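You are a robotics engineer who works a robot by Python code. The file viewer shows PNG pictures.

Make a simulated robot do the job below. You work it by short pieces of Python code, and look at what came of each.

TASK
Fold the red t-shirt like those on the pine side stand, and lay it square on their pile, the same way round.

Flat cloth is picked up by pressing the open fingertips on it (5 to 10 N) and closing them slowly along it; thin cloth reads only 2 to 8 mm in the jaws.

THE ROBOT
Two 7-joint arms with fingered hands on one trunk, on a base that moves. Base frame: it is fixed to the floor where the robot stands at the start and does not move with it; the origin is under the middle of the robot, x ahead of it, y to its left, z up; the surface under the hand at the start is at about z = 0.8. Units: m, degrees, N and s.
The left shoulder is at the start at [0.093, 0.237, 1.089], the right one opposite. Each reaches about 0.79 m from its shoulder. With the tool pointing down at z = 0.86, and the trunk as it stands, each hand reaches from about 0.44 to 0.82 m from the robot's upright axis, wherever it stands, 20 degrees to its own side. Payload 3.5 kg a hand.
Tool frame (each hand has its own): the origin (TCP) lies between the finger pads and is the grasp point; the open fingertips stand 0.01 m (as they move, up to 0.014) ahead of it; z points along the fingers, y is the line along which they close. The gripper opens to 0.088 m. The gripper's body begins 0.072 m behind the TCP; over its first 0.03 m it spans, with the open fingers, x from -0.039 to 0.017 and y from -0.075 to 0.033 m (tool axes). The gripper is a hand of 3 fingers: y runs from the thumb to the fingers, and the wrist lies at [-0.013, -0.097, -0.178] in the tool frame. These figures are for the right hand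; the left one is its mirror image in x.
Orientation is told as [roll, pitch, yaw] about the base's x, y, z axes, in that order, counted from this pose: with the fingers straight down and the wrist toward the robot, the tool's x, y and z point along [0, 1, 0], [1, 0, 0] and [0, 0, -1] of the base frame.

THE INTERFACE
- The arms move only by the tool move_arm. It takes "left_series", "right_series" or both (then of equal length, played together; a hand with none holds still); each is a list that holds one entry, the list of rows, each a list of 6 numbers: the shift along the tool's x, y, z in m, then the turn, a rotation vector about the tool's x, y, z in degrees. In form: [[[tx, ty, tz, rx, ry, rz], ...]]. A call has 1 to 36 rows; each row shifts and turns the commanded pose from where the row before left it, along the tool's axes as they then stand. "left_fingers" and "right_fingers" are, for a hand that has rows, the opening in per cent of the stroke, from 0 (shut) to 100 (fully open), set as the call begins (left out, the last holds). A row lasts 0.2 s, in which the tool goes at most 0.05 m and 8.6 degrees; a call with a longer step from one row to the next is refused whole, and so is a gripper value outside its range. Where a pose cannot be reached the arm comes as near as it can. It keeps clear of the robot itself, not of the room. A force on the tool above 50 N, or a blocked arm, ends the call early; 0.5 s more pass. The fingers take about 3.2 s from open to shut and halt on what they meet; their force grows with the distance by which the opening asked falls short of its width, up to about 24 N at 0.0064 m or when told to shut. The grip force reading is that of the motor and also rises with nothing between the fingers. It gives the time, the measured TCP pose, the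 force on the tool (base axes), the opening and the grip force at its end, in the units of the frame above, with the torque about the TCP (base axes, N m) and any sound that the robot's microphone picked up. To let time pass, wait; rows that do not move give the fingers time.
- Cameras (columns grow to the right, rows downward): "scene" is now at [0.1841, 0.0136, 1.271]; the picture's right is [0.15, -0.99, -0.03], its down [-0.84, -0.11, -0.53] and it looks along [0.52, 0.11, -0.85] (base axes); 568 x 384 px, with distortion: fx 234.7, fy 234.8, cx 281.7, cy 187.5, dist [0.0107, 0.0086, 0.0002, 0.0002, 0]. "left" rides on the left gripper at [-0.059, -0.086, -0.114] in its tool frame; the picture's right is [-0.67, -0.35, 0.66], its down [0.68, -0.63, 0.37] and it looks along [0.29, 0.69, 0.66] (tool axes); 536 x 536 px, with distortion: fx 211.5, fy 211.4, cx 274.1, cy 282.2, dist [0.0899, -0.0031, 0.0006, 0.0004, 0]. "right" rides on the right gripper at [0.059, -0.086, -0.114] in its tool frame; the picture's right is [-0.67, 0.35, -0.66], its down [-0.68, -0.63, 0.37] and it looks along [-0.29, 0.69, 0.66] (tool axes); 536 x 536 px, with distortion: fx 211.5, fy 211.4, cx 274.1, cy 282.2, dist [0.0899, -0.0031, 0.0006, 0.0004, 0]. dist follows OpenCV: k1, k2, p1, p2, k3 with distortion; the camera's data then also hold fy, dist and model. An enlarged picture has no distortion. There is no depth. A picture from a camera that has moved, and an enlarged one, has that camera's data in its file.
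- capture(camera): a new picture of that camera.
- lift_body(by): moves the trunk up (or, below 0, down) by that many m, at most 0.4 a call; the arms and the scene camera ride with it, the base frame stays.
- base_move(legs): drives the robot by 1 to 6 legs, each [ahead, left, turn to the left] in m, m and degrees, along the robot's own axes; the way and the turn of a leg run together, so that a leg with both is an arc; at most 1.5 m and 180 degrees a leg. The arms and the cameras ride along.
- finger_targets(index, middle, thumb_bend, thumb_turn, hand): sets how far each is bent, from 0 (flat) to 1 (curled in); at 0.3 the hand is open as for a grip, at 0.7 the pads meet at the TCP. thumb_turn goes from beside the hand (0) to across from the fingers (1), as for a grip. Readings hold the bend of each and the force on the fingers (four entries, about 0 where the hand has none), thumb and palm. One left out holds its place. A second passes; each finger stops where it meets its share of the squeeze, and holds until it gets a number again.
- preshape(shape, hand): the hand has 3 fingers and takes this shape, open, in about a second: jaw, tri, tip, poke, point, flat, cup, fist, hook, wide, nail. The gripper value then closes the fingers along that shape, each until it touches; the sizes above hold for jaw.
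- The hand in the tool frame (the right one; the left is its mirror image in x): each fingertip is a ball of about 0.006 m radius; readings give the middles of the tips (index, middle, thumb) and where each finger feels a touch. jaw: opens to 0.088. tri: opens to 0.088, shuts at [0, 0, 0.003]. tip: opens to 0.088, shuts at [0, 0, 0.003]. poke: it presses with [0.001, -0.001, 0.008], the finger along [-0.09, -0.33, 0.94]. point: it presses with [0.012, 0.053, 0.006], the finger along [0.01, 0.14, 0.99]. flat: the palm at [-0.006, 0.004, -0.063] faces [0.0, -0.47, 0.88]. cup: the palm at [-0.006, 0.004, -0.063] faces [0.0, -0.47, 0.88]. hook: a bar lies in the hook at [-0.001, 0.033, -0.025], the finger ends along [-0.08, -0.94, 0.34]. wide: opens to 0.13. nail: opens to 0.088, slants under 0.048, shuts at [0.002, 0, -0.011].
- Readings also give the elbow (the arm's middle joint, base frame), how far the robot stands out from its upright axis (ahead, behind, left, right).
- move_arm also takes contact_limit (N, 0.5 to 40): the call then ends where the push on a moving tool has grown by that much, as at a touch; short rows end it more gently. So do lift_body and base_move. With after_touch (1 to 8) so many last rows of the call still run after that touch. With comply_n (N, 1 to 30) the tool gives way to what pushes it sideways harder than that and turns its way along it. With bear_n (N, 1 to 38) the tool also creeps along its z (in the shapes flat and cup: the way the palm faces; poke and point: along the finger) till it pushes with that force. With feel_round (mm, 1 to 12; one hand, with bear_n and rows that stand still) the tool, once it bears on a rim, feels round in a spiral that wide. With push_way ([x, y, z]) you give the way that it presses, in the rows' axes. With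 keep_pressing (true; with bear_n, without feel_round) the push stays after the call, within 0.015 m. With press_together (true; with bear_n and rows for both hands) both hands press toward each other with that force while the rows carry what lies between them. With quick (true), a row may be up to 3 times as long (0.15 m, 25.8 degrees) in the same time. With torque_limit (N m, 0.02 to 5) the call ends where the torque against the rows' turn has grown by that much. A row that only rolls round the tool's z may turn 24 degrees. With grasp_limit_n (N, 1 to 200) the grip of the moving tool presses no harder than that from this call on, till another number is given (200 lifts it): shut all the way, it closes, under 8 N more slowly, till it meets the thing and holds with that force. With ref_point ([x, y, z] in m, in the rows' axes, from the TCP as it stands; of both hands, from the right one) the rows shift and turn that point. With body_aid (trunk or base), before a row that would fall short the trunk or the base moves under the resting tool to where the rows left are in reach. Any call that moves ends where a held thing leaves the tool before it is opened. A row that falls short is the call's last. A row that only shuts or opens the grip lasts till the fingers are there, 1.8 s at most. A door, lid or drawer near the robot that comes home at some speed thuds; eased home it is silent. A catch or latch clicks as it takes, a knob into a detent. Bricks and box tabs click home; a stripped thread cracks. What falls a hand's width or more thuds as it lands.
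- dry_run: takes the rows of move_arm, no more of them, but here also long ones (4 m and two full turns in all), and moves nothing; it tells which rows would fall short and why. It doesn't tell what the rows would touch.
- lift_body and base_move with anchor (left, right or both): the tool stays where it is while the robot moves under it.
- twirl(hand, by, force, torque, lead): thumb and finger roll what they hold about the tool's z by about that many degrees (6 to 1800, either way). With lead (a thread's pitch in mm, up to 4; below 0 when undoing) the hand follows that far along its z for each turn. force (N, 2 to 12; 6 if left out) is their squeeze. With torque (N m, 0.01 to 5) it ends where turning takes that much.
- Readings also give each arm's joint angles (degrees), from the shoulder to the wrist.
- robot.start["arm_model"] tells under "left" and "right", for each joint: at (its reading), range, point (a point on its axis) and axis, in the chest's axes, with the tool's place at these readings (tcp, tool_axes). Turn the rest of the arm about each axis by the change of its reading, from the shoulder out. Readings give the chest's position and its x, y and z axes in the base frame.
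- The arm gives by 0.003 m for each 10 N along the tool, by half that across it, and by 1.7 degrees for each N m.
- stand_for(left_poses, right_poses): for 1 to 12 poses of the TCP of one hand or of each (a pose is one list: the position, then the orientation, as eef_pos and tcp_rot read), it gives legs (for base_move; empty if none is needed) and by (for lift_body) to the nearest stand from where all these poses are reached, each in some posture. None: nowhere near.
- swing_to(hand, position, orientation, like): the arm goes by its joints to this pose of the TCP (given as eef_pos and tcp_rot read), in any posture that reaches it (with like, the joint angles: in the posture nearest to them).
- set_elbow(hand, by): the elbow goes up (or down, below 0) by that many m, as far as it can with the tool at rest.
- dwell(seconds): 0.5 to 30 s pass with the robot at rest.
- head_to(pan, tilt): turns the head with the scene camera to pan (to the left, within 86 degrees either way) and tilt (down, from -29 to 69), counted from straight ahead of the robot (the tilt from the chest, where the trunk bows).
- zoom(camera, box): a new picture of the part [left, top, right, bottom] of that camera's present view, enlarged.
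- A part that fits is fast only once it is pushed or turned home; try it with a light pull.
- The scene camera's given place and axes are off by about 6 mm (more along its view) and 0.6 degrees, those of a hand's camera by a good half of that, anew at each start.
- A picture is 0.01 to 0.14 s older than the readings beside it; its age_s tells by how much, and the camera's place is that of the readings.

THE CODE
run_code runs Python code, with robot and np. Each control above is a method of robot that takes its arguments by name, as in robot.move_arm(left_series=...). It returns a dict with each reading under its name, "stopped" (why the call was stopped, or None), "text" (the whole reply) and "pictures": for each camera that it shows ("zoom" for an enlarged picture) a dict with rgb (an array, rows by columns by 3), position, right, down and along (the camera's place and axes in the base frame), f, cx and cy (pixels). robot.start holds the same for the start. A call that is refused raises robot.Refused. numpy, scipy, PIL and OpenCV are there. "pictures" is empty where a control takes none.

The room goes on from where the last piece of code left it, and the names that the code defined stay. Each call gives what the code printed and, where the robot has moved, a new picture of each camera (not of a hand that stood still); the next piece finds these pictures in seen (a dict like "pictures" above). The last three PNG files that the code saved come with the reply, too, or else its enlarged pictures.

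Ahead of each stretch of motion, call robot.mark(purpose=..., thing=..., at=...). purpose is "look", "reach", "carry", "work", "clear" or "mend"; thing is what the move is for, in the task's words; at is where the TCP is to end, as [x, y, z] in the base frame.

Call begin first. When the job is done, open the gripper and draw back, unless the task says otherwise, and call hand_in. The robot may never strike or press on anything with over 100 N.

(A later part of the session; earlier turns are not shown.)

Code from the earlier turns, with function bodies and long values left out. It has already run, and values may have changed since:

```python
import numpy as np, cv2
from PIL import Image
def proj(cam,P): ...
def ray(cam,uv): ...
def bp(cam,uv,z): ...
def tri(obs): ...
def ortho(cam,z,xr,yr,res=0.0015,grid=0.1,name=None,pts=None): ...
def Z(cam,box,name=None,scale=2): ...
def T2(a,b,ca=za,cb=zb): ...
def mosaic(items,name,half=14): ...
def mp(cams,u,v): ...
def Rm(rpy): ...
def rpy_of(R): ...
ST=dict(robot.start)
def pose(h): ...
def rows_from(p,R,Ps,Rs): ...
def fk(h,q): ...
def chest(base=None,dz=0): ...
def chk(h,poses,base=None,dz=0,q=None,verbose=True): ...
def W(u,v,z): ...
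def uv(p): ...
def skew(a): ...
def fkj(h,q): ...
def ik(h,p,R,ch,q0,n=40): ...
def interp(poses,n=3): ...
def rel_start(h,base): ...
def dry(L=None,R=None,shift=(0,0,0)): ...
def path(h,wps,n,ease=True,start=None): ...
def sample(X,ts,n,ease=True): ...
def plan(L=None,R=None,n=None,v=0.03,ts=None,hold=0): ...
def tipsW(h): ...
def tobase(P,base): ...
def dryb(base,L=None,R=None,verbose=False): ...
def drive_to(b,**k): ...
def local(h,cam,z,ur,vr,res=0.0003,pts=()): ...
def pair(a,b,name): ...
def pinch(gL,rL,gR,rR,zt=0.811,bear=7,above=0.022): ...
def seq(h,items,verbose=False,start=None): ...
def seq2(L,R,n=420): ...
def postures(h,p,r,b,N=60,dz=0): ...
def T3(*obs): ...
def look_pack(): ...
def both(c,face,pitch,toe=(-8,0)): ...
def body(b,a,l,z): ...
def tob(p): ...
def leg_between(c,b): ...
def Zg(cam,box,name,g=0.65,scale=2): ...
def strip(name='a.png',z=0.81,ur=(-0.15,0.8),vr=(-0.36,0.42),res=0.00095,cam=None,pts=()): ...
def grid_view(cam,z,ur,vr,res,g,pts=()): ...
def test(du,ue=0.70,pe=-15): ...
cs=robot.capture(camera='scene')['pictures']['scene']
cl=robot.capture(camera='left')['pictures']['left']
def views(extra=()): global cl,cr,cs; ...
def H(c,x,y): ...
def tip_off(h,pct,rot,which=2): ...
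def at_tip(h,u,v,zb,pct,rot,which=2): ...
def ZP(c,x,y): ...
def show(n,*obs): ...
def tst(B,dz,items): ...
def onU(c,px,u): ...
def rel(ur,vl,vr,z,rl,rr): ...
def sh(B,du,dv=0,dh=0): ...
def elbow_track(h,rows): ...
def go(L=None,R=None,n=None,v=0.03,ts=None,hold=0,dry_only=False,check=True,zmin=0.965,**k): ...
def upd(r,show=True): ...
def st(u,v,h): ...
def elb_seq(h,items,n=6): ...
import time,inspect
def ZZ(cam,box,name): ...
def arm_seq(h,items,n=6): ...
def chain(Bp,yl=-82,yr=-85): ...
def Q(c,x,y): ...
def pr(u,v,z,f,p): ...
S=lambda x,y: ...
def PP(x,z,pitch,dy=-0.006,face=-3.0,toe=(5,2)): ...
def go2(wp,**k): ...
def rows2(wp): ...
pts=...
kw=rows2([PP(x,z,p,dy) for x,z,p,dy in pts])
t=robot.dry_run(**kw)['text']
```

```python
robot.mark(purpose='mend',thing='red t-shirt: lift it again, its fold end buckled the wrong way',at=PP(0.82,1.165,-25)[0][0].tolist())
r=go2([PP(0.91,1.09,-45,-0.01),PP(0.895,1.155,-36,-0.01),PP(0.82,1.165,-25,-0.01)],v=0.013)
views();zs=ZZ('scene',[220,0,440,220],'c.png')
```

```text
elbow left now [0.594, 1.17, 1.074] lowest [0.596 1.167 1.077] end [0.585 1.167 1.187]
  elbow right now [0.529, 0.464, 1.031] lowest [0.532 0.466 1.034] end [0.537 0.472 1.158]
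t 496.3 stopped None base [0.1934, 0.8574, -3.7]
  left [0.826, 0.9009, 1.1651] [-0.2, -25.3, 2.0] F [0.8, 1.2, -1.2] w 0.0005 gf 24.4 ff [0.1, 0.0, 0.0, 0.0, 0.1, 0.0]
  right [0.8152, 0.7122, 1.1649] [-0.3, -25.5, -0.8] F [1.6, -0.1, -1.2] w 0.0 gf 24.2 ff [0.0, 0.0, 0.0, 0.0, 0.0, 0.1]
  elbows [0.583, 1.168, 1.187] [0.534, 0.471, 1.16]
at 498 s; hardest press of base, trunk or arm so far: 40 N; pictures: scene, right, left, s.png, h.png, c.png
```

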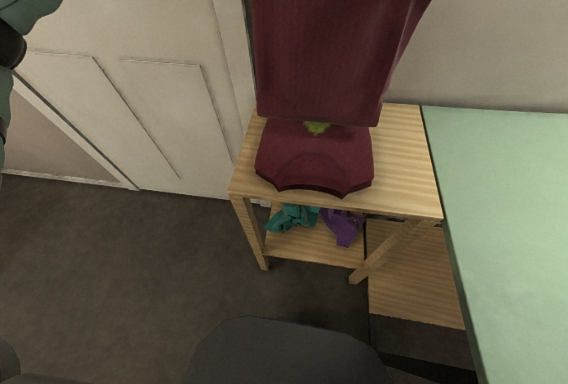

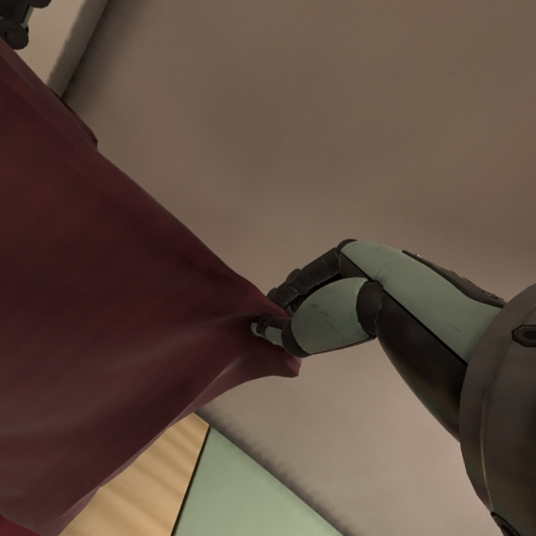

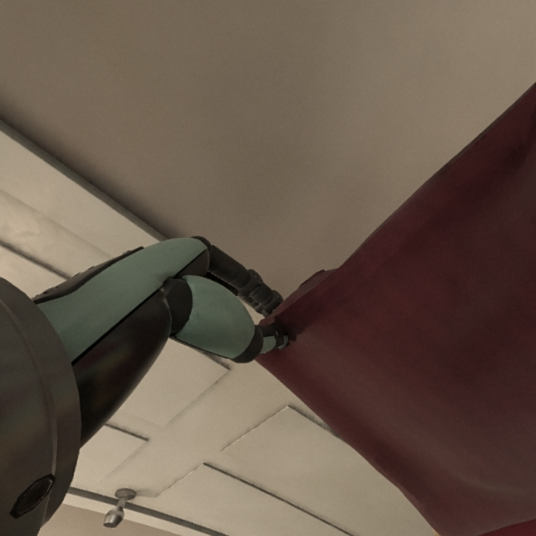

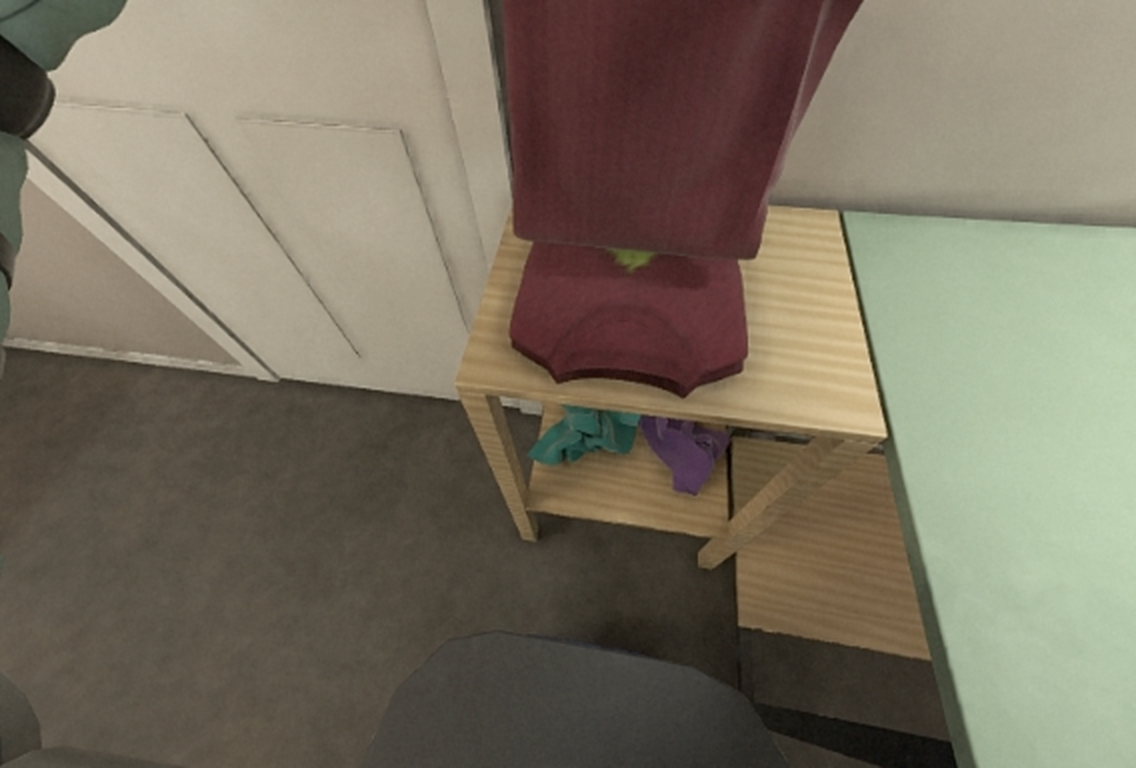

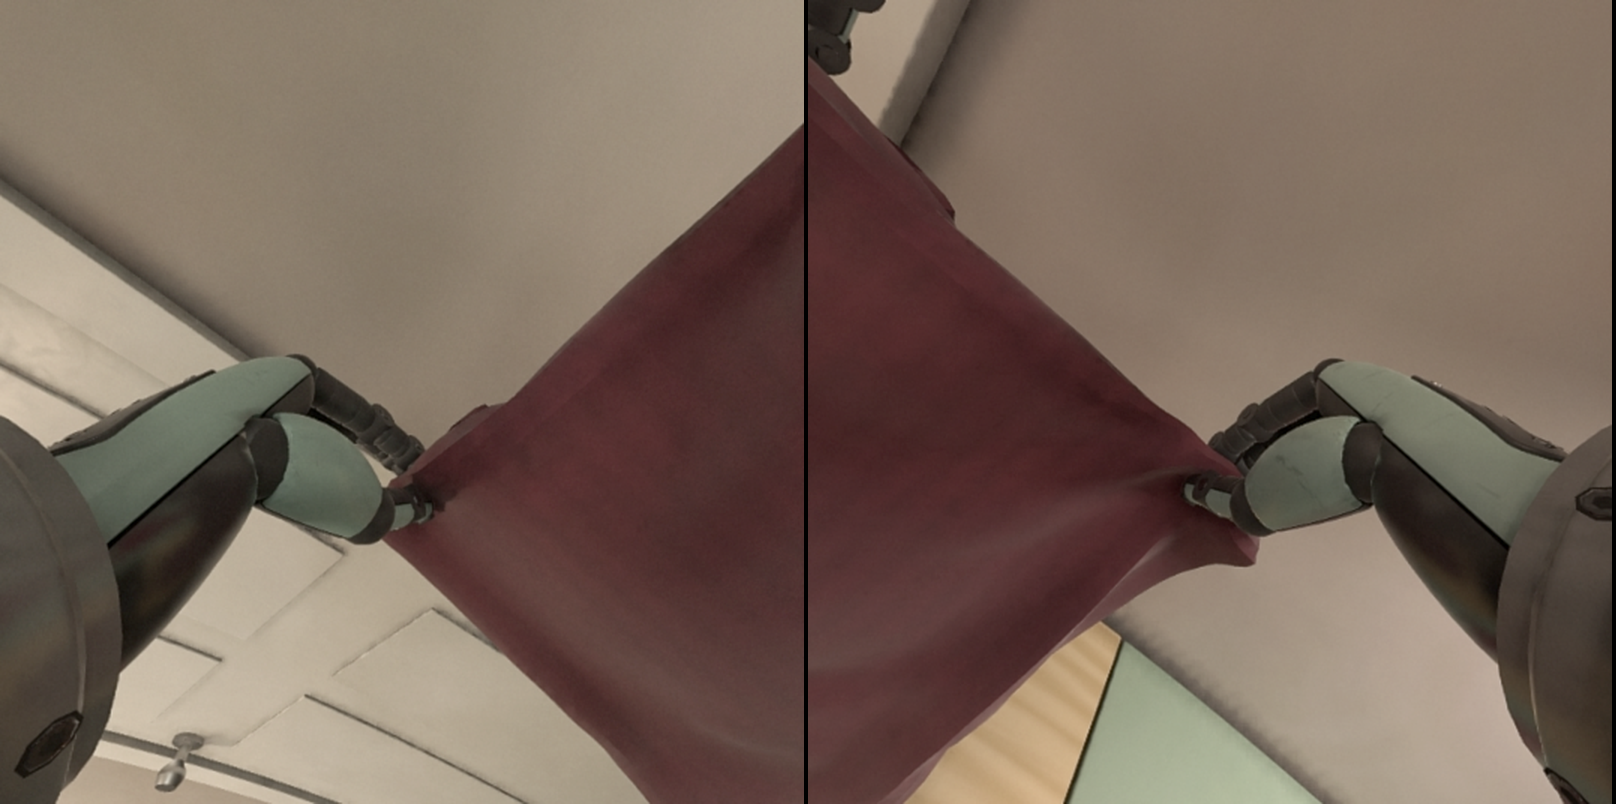

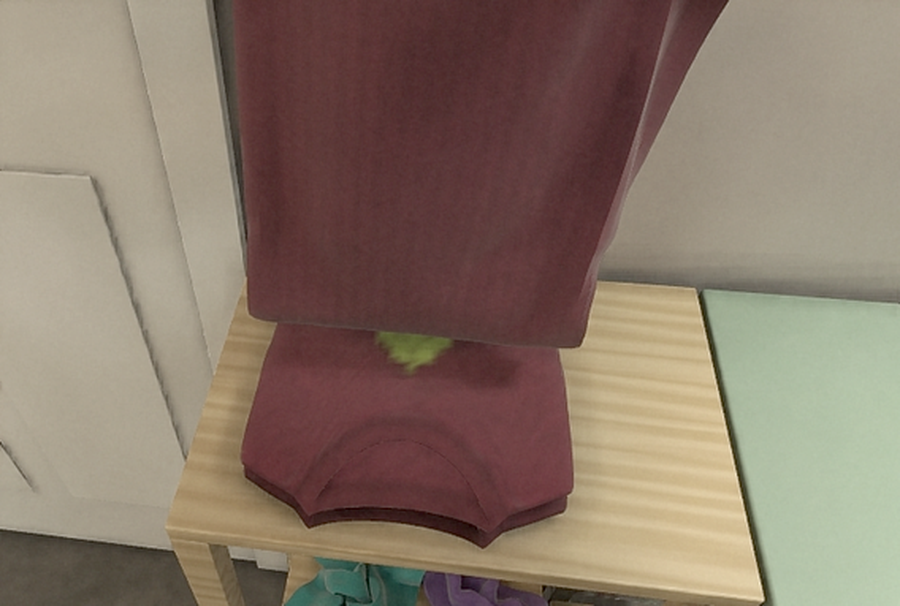

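```python
def sim(T,P,N=12,dt=0.0025,tail=0.5,trace=False):
    # T: (K,R+1,2) row ends; P: dict of (M,) arrays ; batch K*M
    K,R1,_=T.shape;M=len(P['L']);B=K*M
    g=lambda k:np.tile(P[k],K)
    L,Lb,c,mu,off,tau,wall=[g(k) for k in ('L','Lb','c','mu','off','tau','wall')]
    TT=np.repeat(T,M,axis=0);h=L/N;a=off/L
    s=np.arange(N+1)[:,None]*h
    x=TT[:,0,0]+s*a;z=TT[:,0,1]-s*np.sqrt(1-a*a);vx=np.zeros_like(x);vz=vx.copy()
    kb=9.81*Lb**3/h**4;top=TT[:,0].copy();top1=top.copy();out=[]
    for it in range(int(((R1-1)*0.2+tail)/dt)):
        t=it*dt/0.2;i=min(int(t),R1-2);f=min(t-i,1);aim=TT[:,i]*(1-f)+TT[:,i+1]*f
        top1+=(aim-top1)*(dt/tau)[:,None];top+=(top1-top)*(dt/tau)[:,None]
        fx=np.zeros_like(x);fz=np.zeros_like(x)
        for q,v,F in ((x,vx,fx),(z,vz,fz)):
            d=(q[:-2]-2*q[1:-1]+q[2:]+0.01*(v[:-2]-2*v[1:-1]+v[2:]))*kb;F[:-2]-=d;F[1:-1]+=2*d;F[2:]-=d
        vx+=dt*(fx-c*vx+9.81*a*(z>0.86));vz+=dt*(fz-c*vz-9.81)
        px,pz=x+dt*vx,z+dt*vz;px[0]=top[:,0];pz[0]=top[:,1];pen=np.zeros_like(x)
        for k in range(8):
            for o in (0,1):
                dx=px[o+1::2][:len(px[o:-1:2])]-px[o:-1:2];dz=pz[o+1::2][:len(px[o:-1:2])]-pz[o:-1:2];l=np.hypot(dx,dz)+1e-9;e=0.5*(l-h)/l
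                px[o:-1:2]+=e*dx;pz[o:-1:2]+=e*dz;px[o+1::2]-=e*dx;pz[o+1::2]-=e*dz
                px[0]=top[:,0];pz[0]=top[:,1]
            d=np.maximum(0.842-pz,0);pz+=d;mv=px-x;px-=np.clip(mv,-mu*d,mu*d);px=np.minimum(px,wall)
        vx=(px-x)/dt;vz=(pz-z)/dt;x,z=px,pz
        if trace and it%40==0: out.append((x.copy(),z.copy()))
    return (x.reshape(N+1,K,M),z.reshape(N+1,K,M),out)
rng=np.random.default_rng(0);M=24
P=dict(L=rng.uniform(0.262,0.285,M),Lb=rng.uniform(0.018,0.035,M),c=rng.uniform(0.3,4,M),mu=rng.uniform(0.4,1.0,M),off=rng.uniform(-0.05,-0.02,M),tau=rng.uniform(0.04,0.1,M),wall=np.full(M,0.995))
old=np.array([(0.96,1.136)]+[p[:2] for p in pts]+[(0.86,0.99),(0.82,0.955),(0.78,0.92),(0.745,0.89)])
t0=time.time();x,z,_=sim(old[None],P);print('old try: toe x',np.round(np.sort(x[-1,0]),2),time.time()-t0)
for z_ in (0.885,0.895,0.905): print(z_,np.round(bp(*S(516,236),z_),3),np.round(bp(*S(757,259),z_),3))
print('shadow',bp(*S(690,290),0.838))
```

```text
old try: toe x [0.87 0.87 0.87 0.91 0.91 0.91 0.91 0.92 0.92 0.92 0.95 0.95 0.96 0.96
 0.96 0.96 0.97 0.97 0.98 0.98 0.98 0.99 0.99 0.99] 0.6555936336517334
0.885 [0.809 0.968 0.885] [0.786 0.691 0.885]
0.895 [0.798 0.965 0.895] [0.775 0.695 0.895]
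0.905 [0.787 0.962 0.905] [0.765 0.7   0.905]
shadow [0.77866097 0.75600915 0.838     ]
at 498 s; hardest press of base, trunk or arm so far: 40 N; pictures: none, as the robot has not moved
```

```python
def mk(q):
    # q: speed of the approach, x at the turn, z at the turn, then three rows of (dx,dz)
    sp,xt,zt=q[:3];n=int(np.ceil((xt-0.82)/sp-1e-6));xs=[max(0.82,xt-sp*k) for k in range(3,-1,-1)]
    zs_=[1.165,1.165-(1.165-zt)*0.2,1.165-(1.165-zt)*0.55,zt]
    T=[(0.82,1.165)]+list(zip(xs,zs_));x,z=xt,zt
    for k in range(3): x+=q[3+2*k];z+=q[4+2*k];T.append((x,z))
    for f in (0.25,0.5,0.75,1): T.append((x+(0.745-x)*f,z+(0.89-z)*(f**0.85)))
    return np.array(T)
def opt(lo,hi,its=5,K=60,seed=1):
    rg=np.random.default_rng(seed);m=(lo+hi)/2;s=(hi-lo)/2.5;best=None
    for i in range(its):
        Qs=np.clip(m+s*rg.standard_normal((K,len(m))),lo,hi)
        if best is not None: Qs[0]=best
        T=np.array([mk(q) for q in Qs]);x,z,_=sim(T,P,tail=0.3);toe=x[-1]
        J=np.mean(np.minimum(0.995-toe,0.1)**2,axis=1)**.5;o=np.argsort(J);best=Qs[o[0]];m=Qs[o[:10]].mean(0);s=Qs[o[:10]].std(0)*1.2+1e-4
        print(i,round(J[o[0]],4),np.round(best,3),np.round(np.percentile(toe[o[0]],[0,20,50]),3))
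    return best
t0=time.time()
lo=np.array([0.04,0.90,1.11,-0.04,-0.04,-0.04,-0.04,-0.04,-0.04]);hi=np.array([0.049,0.955,1.165,0.01,0.0,0.0,-0.01,0.0,-0.01])
b1=opt(lo,hi);print(time.time()-t0)
lo[0]=0.05;hi[0]=0.075;lo[3:]=-0.055
b2=opt(lo,hi);print(np.round(mk(b1),3).tolist(),np.round(mk(b2),3).tolist(),time.time()-t0)
```

```text
0 0.0394 [ 0.049  0.955  1.139  0.01  -0.009 -0.027 -0.022 -0.02  -0.028] [0.926 0.946 0.96 ]
1 0.0386 [ 0.042  0.955  1.14   0.01  -0.01  -0.025 -0.036 -0.032 -0.015] [0.937 0.949 0.958]
2 0.0361 [ 0.046  0.952  1.138  0.01  -0.012  0.    -0.037 -0.025 -0.024] [0.916 0.951 0.97 ]
3 0.0294 [ 0.049  0.955  1.136  0.006 -0.002 -0.011 -0.04  -0.006 -0.01 ] [0.945 0.959 0.967]
4 0.0271 [ 0.047  0.955  1.139  0.01  -0.009  0.    -0.04  -0.023 -0.018] [0.95  0.958 0.973]
15.99553656578064
0 0.04 [ 0.075  0.955  1.139  0.01  -0.012 -0.037 -0.028 -0.027 -0.037] [0.925 0.951 0.957]
1 0.0323 [ 0.062  0.94   1.137  0.01   0.    -0.003 -0.053  0.    -0.033] [0.917 0.953 0.975]
2 0.0265 [ 0.051  0.952  1.146  0.01  -0.009  0.    -0.041 -0.018 -0.046] [0.951 0.961 0.973]
3 0.0186 [ 0.067  0.955  1.136  0.004 -0.005  0.    -0.055 -0.036 -0.037] [0.959 0.966 0.982]
4 0.0161 [ 0.075  0.953  1.154  0.009 -0.016  0.    -0.035 -0.036 -0.055] [0.964 0.972 0.982]
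[[0.82, 1.165], [0.82, 1.165], [0.86, 1.16], [0.908, 1.151], [0.955, 1.139], [0.965, 1.129], [0.965, 1.089], [0.942, 1.072], [0.893, 1.016], [0.843, 0.971], [0.794, 0.929], [0.745, 0.89]] [[0.82, 1.165], [0.82, 1.165], [0.82, 1.163], [0.878, 1.159], [0.953, 1.154], [0.963, 1.139], [0.963, 1.103], [0.927, 1.048], [0.881, 1.0], [0.836, 0.96], [0.79, 0.924], [0.745, 0.89]] 32.31210374832153
at 498 s; hardest press of base, trunk or arm so far: 40 N; pictures: none, as the robot has not moved
```

```python
M=32;rng=np.random.default_rng(3)
P=dict(L=rng.uniform(0.262,0.283,M),Lb=rng.uniform(0.018,0.04,M),c=rng.uniform(0.3,4,M),mu=rng.uniform(0.4,1.0,M),off=rng.uniform(-0.045,-0.015,M),tau=rng.uniform(0.04,0.1,M),wall=np.full(M,0.995))
lo=np.array([0.06,0.93,1.125,-0.01,-0.03,-0.03,-0.055,-0.05,-0.055]);hi=np.array([0.07,0.958,1.165,0.01,0.0,0.0,-0.02,-0.01,-0.02])
b3=opt(lo,hi,its=7,K=60);T=mk(b3);print(np.round(T,3).tolist())
x,z,out=sim(T[None],P,trace=True);print(np.round(np.sort(x[-1,0]),3))
im=np.full((700,1400,3),255,np.uint8)
for j,m in enumerate(np.argsort(x[-1,0])[[0,3,8,14,20,28]]):
    ox,oy=(j%3)*460,(j//3)*350
    f=lambda X,Z:np.c_[ox+(X-0.7)*1000+50,oy+345-(Z-0.83)*1000].astype(np.int32)
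    for k,(X,Z) in enumerate(out[3:22]): cv2.polylines(im,[f(X[:,m],Z[:,m])],False,(int(k*13),0,255-int(k*13)),1,cv2.LINE_AA)
    cv2.putText(im,' '.join('%s%.3f'%(k,P[k][m]) for k in ('Lb','c','mu','tau','L')),(ox+5,oy+14),0,0.42,(0,0,0),1)
Image.fromarray(im).save('a.png')
```

```text
0 0.0223 [ 0.07   0.958  1.146  0.01  -0.006 -0.02  -0.034 -0.03  -0.041] [0.943 0.968 0.976]
1 0.0178 [ 0.066  0.953  1.157  0.01  -0.012  0.    -0.043 -0.036 -0.041] [0.96  0.969 0.983]
2 0.0145 [ 0.07   0.958  1.137  0.004 -0.008  0.    -0.038 -0.02  -0.046] [0.962 0.974 0.989]
3 0.0128 [ 0.066  0.958  1.144  0.01  -0.009  0.    -0.038 -0.034 -0.042] [0.97  0.975 0.989]
4 0.0125 [ 6.700e-02  9.570e-01  1.142e+00  8.000e-03 -6.000e-03 -1.000e-03
 -4.500e-02 -4.400e-02 -5.500e-02] [0.97  0.977 0.991]
5 0.0119 [ 0.069  0.958  1.144  0.008 -0.004 -0.005 -0.055 -0.028 -0.052] [0.97  0.979 0.99 ]
6 0.0118 [ 0.069  0.958  1.141  0.009  0.    -0.    -0.055 -0.025 -0.049] [0.971 0.976 0.991]
[[0.82, 1.165], [0.82, 1.165], [0.82, 1.16], [0.889, 1.152], [0.958, 1.141], [0.966, 1.141], [0.966, 1.086], [0.941, 1.037], [0.892, 0.992], [0.843, 0.955], [0.794, 0.922], [0.745, 0.89]]
[0.971 0.973 0.974 0.974 0.974 0.974 0.976 0.98  0.981 0.983 0.984 0.985
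 0.986 0.987 0.989 0.991 0.992 0.992 0.992 0.992 0.993 0.993 0.994 0.994
 0.995 0.995 0.995 0.995 0.995 0.995 0.995 0.995]
at 498 s; hardest press of base, trunk or arm so far: 40 N; pictures: a.png
```

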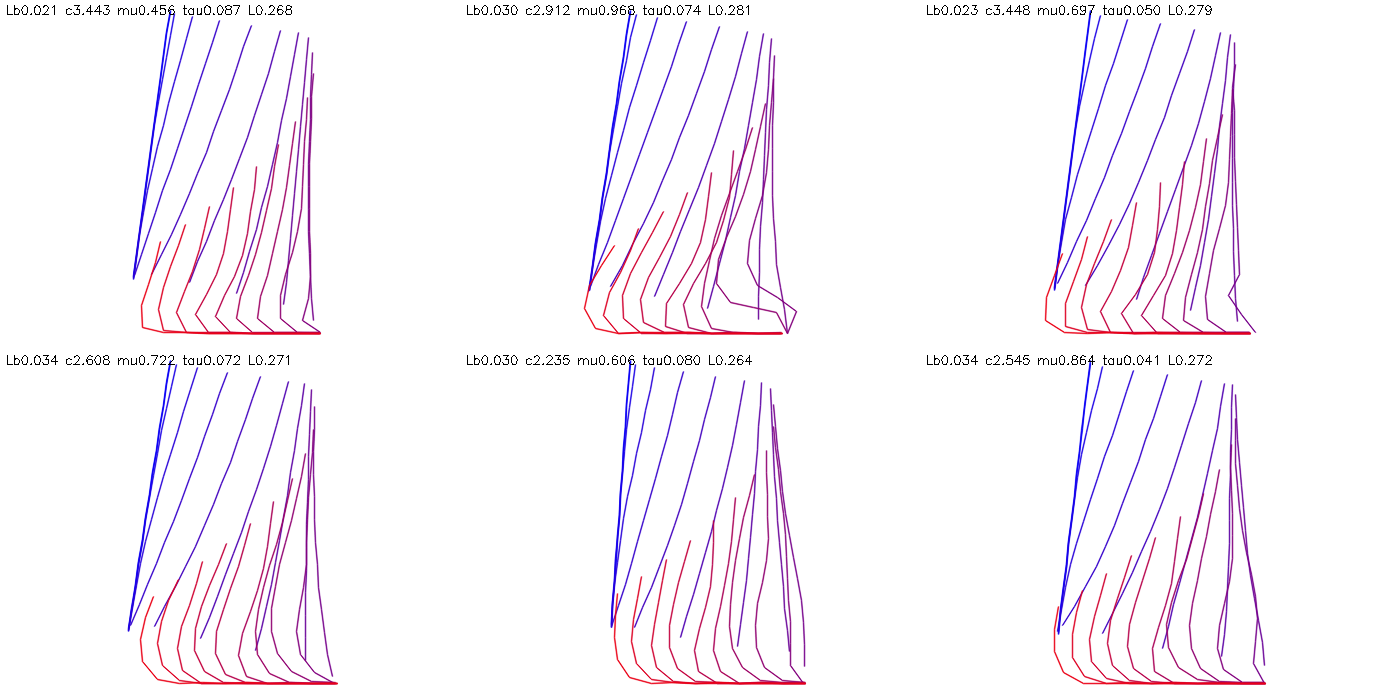

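```python
pts=[(0.889,1.157,-33,-0.012),(0.958,1.143,-42,-0.014),(0.966,1.141,-45,-0.014),(0.965,1.088,-47,-0.014),(0.938,1.04,-50,-0.013),(0.895,1.002,-53,-0.012),(0.87,0.985,-55,-0.012)]
kw=rows2([PP(x,z,p,dy) for x,z,p,dy in pts])
t=robot.dry_run(**kw)['text'];print(t[:200])
if t.startswith('every'):
    robot.mark(purpose='carry',thing='red t-shirt: lay it on the pile',at=PP(0.87,0.985,-55,-0.012)[0][0].tolist())
    r=upd(robot.move_arm(**kw,quick=True))
views();zs=ZZ('scene',[240,20,400,180],'c.png')
```

```text
every row is in reach
left fingertips at the last pose, as now bent (base frame): [[0.878, 0.891, 0.985], [0.883, 0.901, 0.989], [0.87, 0.903, 0.977]]
right fingertips at the last pose, as now bent (b
t 499.8 stopped None base [0.1934, 0.8574, -3.7]
  left [0.8731, 0.8967, 0.9844] [0.6, -54.5, 1.6] F [0.0, 0.9, -1.4] w 0.0005 gf 24.2 ff [0.1, 0.0, 0.0, 0.0, 0.0, 0.0]
  right [0.8638, 0.7073, 0.9848] [0.6, -54.5, -1.5] F [-0.3, 2.1, 0.0] w 0.0 gf 23.8 ff [0.1, 0.0, 0.0, 0.0, 0.1, 0.0]
at 501 s; hardest press of base, trunk or arm so far: 40 N; pictures: scene, right, left, s.png, h.png, c.png
```

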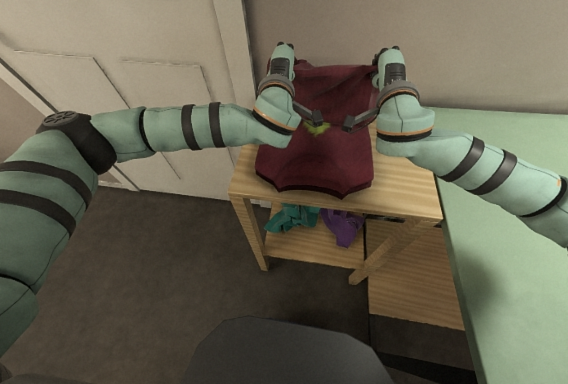

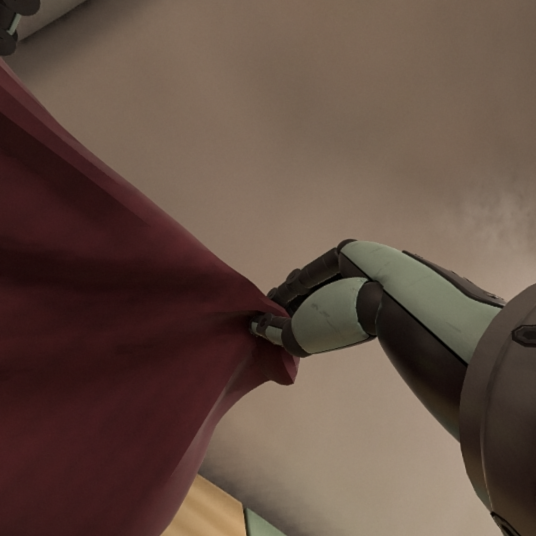

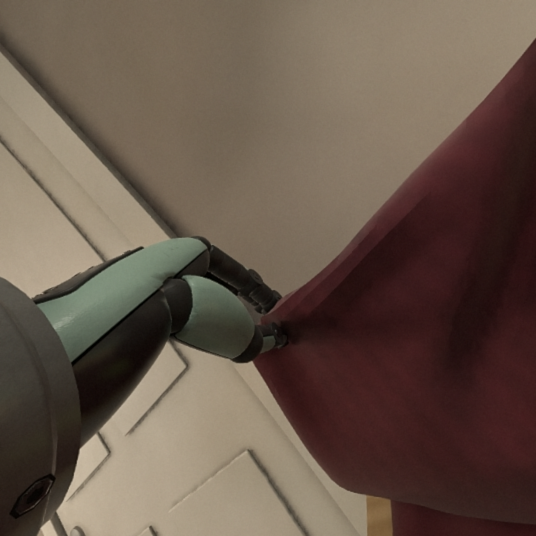

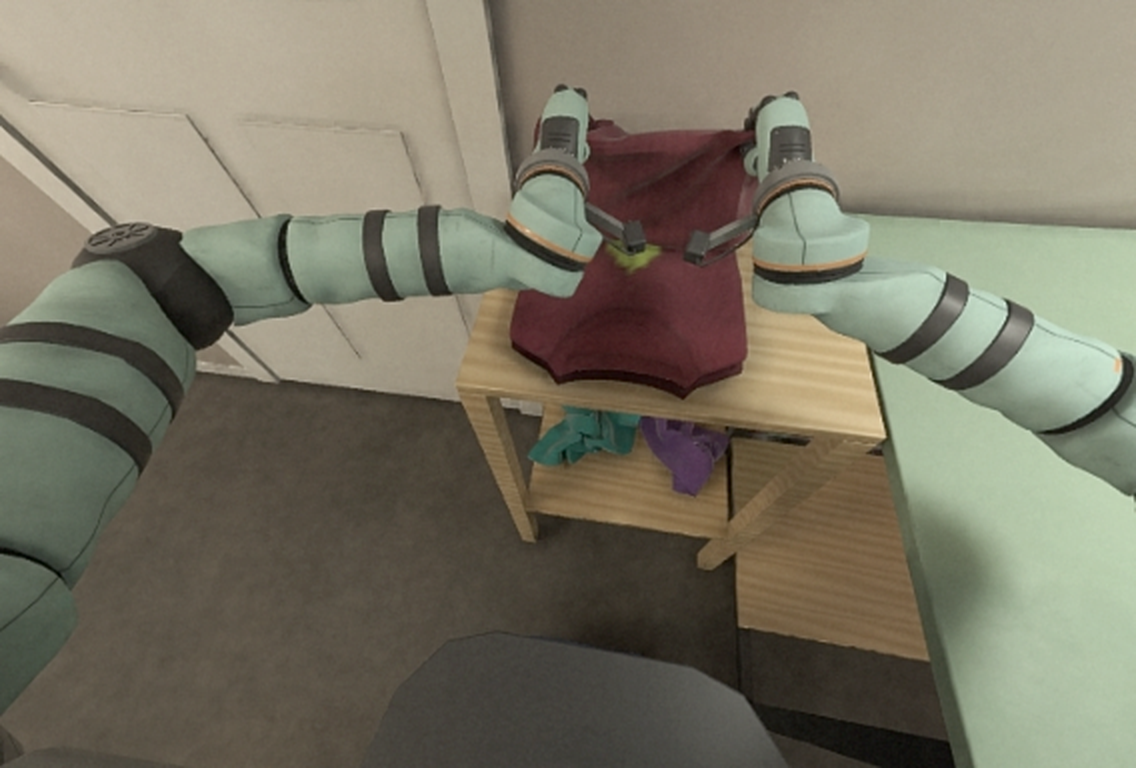

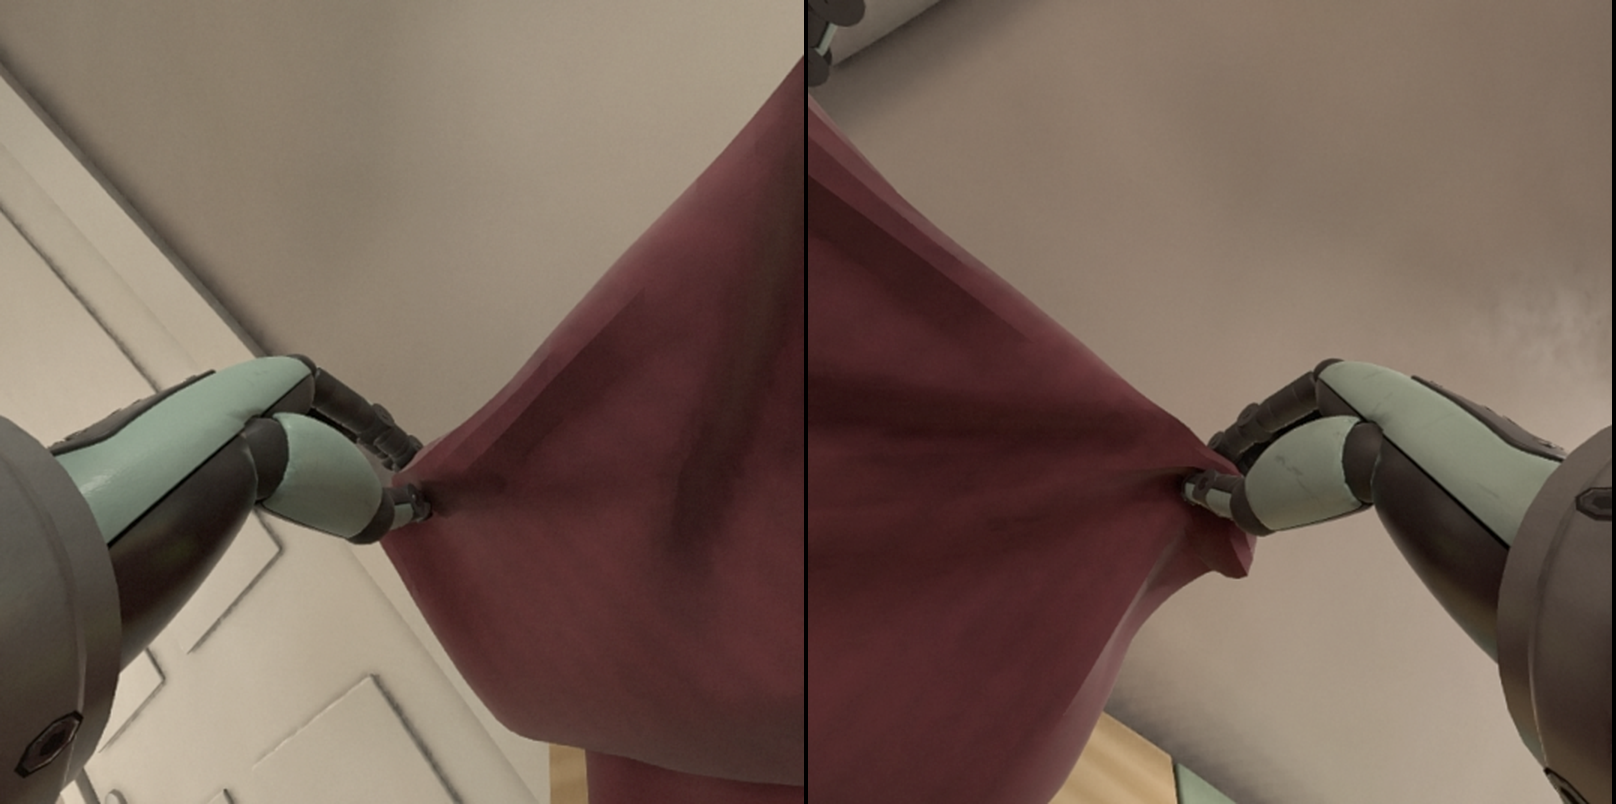

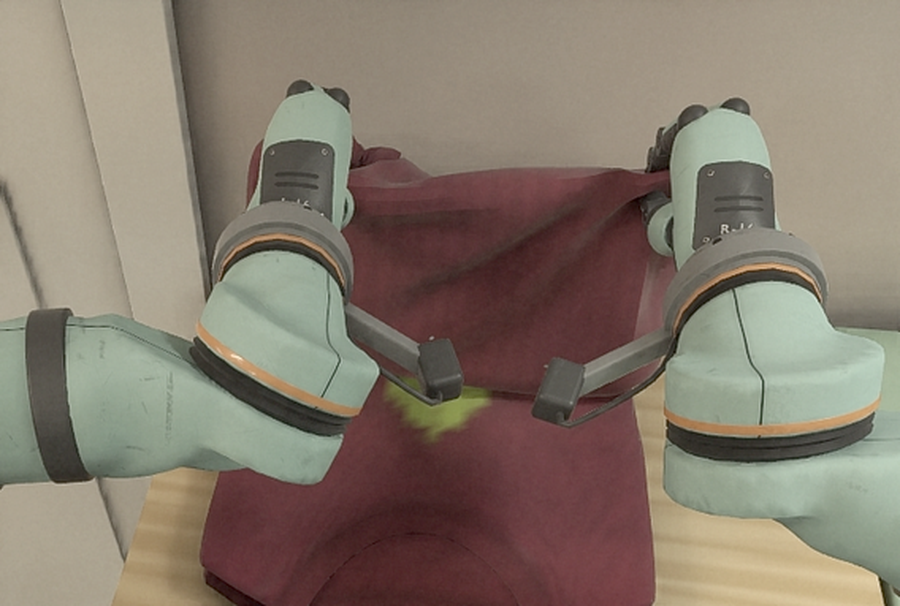

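```python
robot.mark(purpose='carry',thing='red t-shirt: lay it on the pile',at=PP(0.775,0.925,-62,-0.009)[0][0].tolist())
r=go2([PP(0.82,0.96,-58,-0.011),PP(0.775,0.925,-62,-0.009)],v=0.015,zmin=0.925)
views();zs=ZZ('scene',[240,50,400,210],'c.png')
```

```text
elbow left now [0.584, 1.177, 1.027] lowest [0.552 1.194 0.958] end [0.552 1.194 0.958]
  elbow right now [0.505, 0.457, 0.981] lowest [0.453 0.443 0.917] end [0.453 0.443 0.917]
DRY 9 rows: ELBOW LOW every row is in reach
left fingertips at the last pose, as now bent (base frame): [[0.785, 0.899, 0.926], [0.789, 0.909, 0.93], [0.778, 0.911, 0.918]]
right fingertips at the last pose, as now bent (base frame): [[0.778, 0.722, 0.93], [0.775, 0.707, 0.926], [0.77, 0.721, 0.918]]
at 501 s; hardest press of base, trunk or arm so far: 40 N; pictures: scene, s.png, h.png, c.png
```

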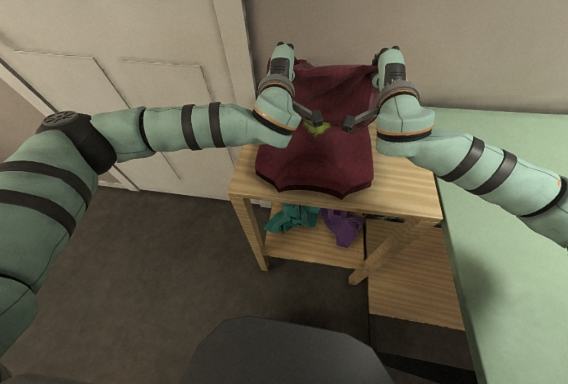

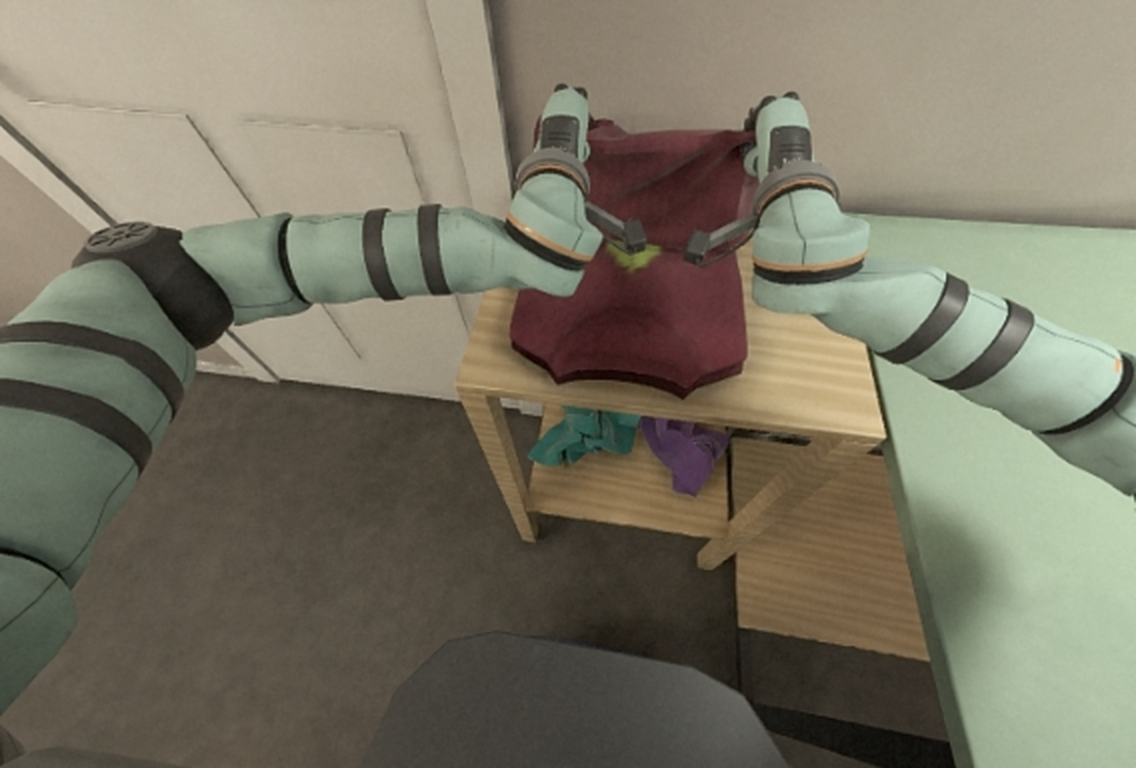

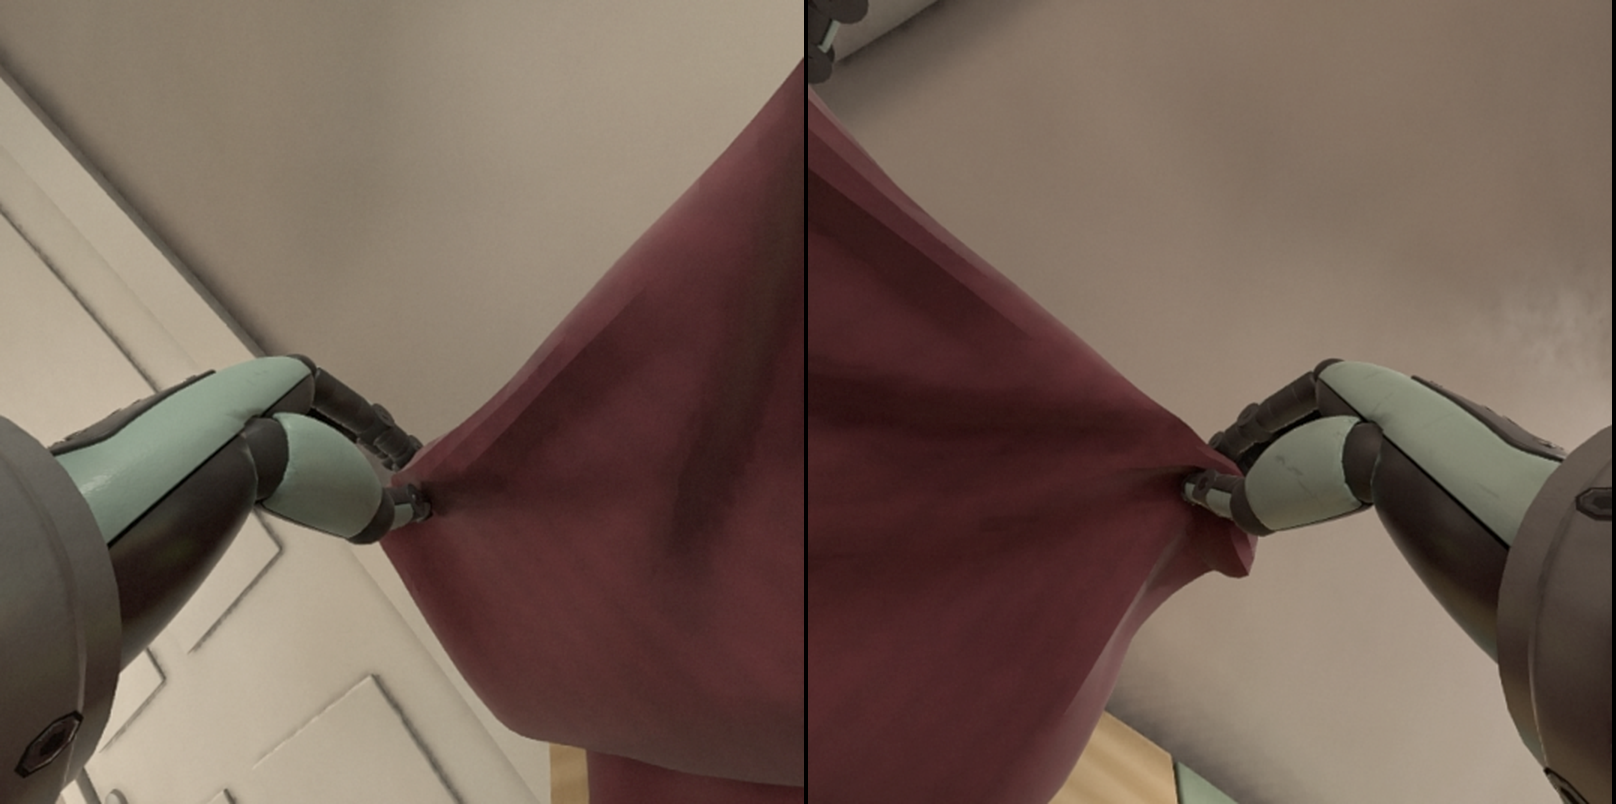

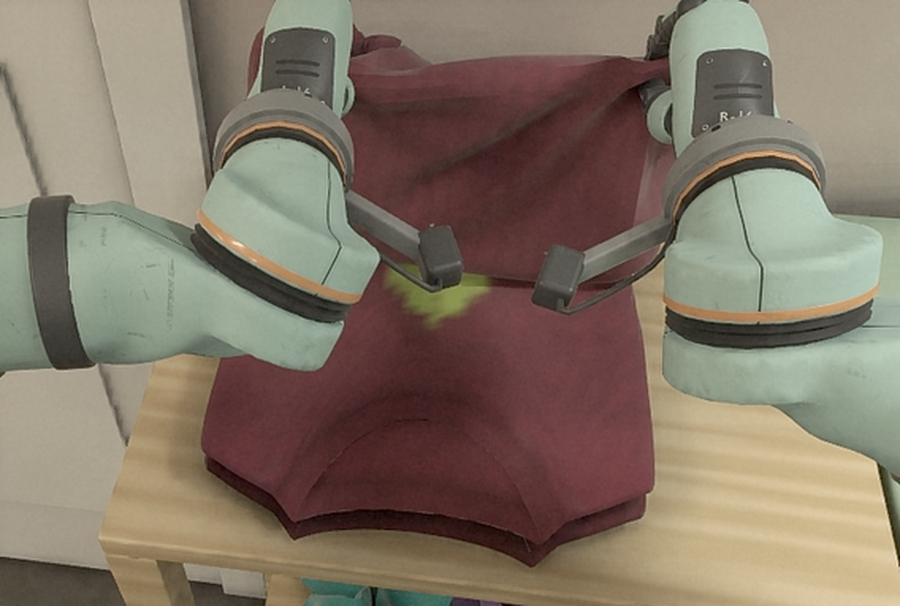

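```python
r=upd(robot.set_elbow(hand='right',by=0.09));print(ST['right_elbow'])
r=go2([PP(0.82,0.96,-58,-0.011),PP(0.775,0.925,-62,-0.009)],v=0.015,zmin=0.945)
views();zs=ZZ('scene',[240,50,400,210],'c.png')
```

```text
t 501.6 stopped None base [0.1934, 0.8574, -3.7]
  left [0.8729, 0.8969, 0.9848] [0.6, -54.4, 1.6] F [0.0, 1.5, -1.6] w 0.0005 gf 23.7 ff [0.0, 0.1, 0.0, 0.1, 0.0, 0.0]
  right [0.8638, 0.7075, 0.9848] [0.5, -54.6, -1.5] F [-0.1, 0.5, -0.7] w 0.0 gf 24.6 ff [0.0, 0.1, 0.0, 0.0, 0.0, 0.0]
[0.526, 0.45, 1.067]
  elbow left now [0.584, 1.177, 1.027] lowest [0.552 1.194 0.958] end [0.552 1.194 0.958]
  elbow right now [0.526, 0.45, 1.067] lowest [0.5   0.437 0.997] end [0.5   0.437 0.997]
t 504.4 stopped None base [0.1934, 0.8574, -3.7]
  left [0.7808, 0.9034, 0.9239] [-0.3, -62.2, 2.4] F [0.3, 1.3, -0.7] w 0.0005 gf 24.6 ff [0.0, 0.1, 0.1, 0.0, 0.0, 0.0]
  right [0.7708, 0.7153, 0.9239] [-0.1, -61.9, -0.8] F [1.4, 0.0, -1.7] w 0.0 gf 24.0 ff [0.1, 0.0, 0.0, 0.0, 0.1, 0.0]
  elbows [0.552, 1.194, 0.955] [0.499, 0.436, 0.998]
at 505 s; hardest press of base, trunk or arm so far: 40 N; pictures: scene, right, left, s.png, h.png, c.png
```

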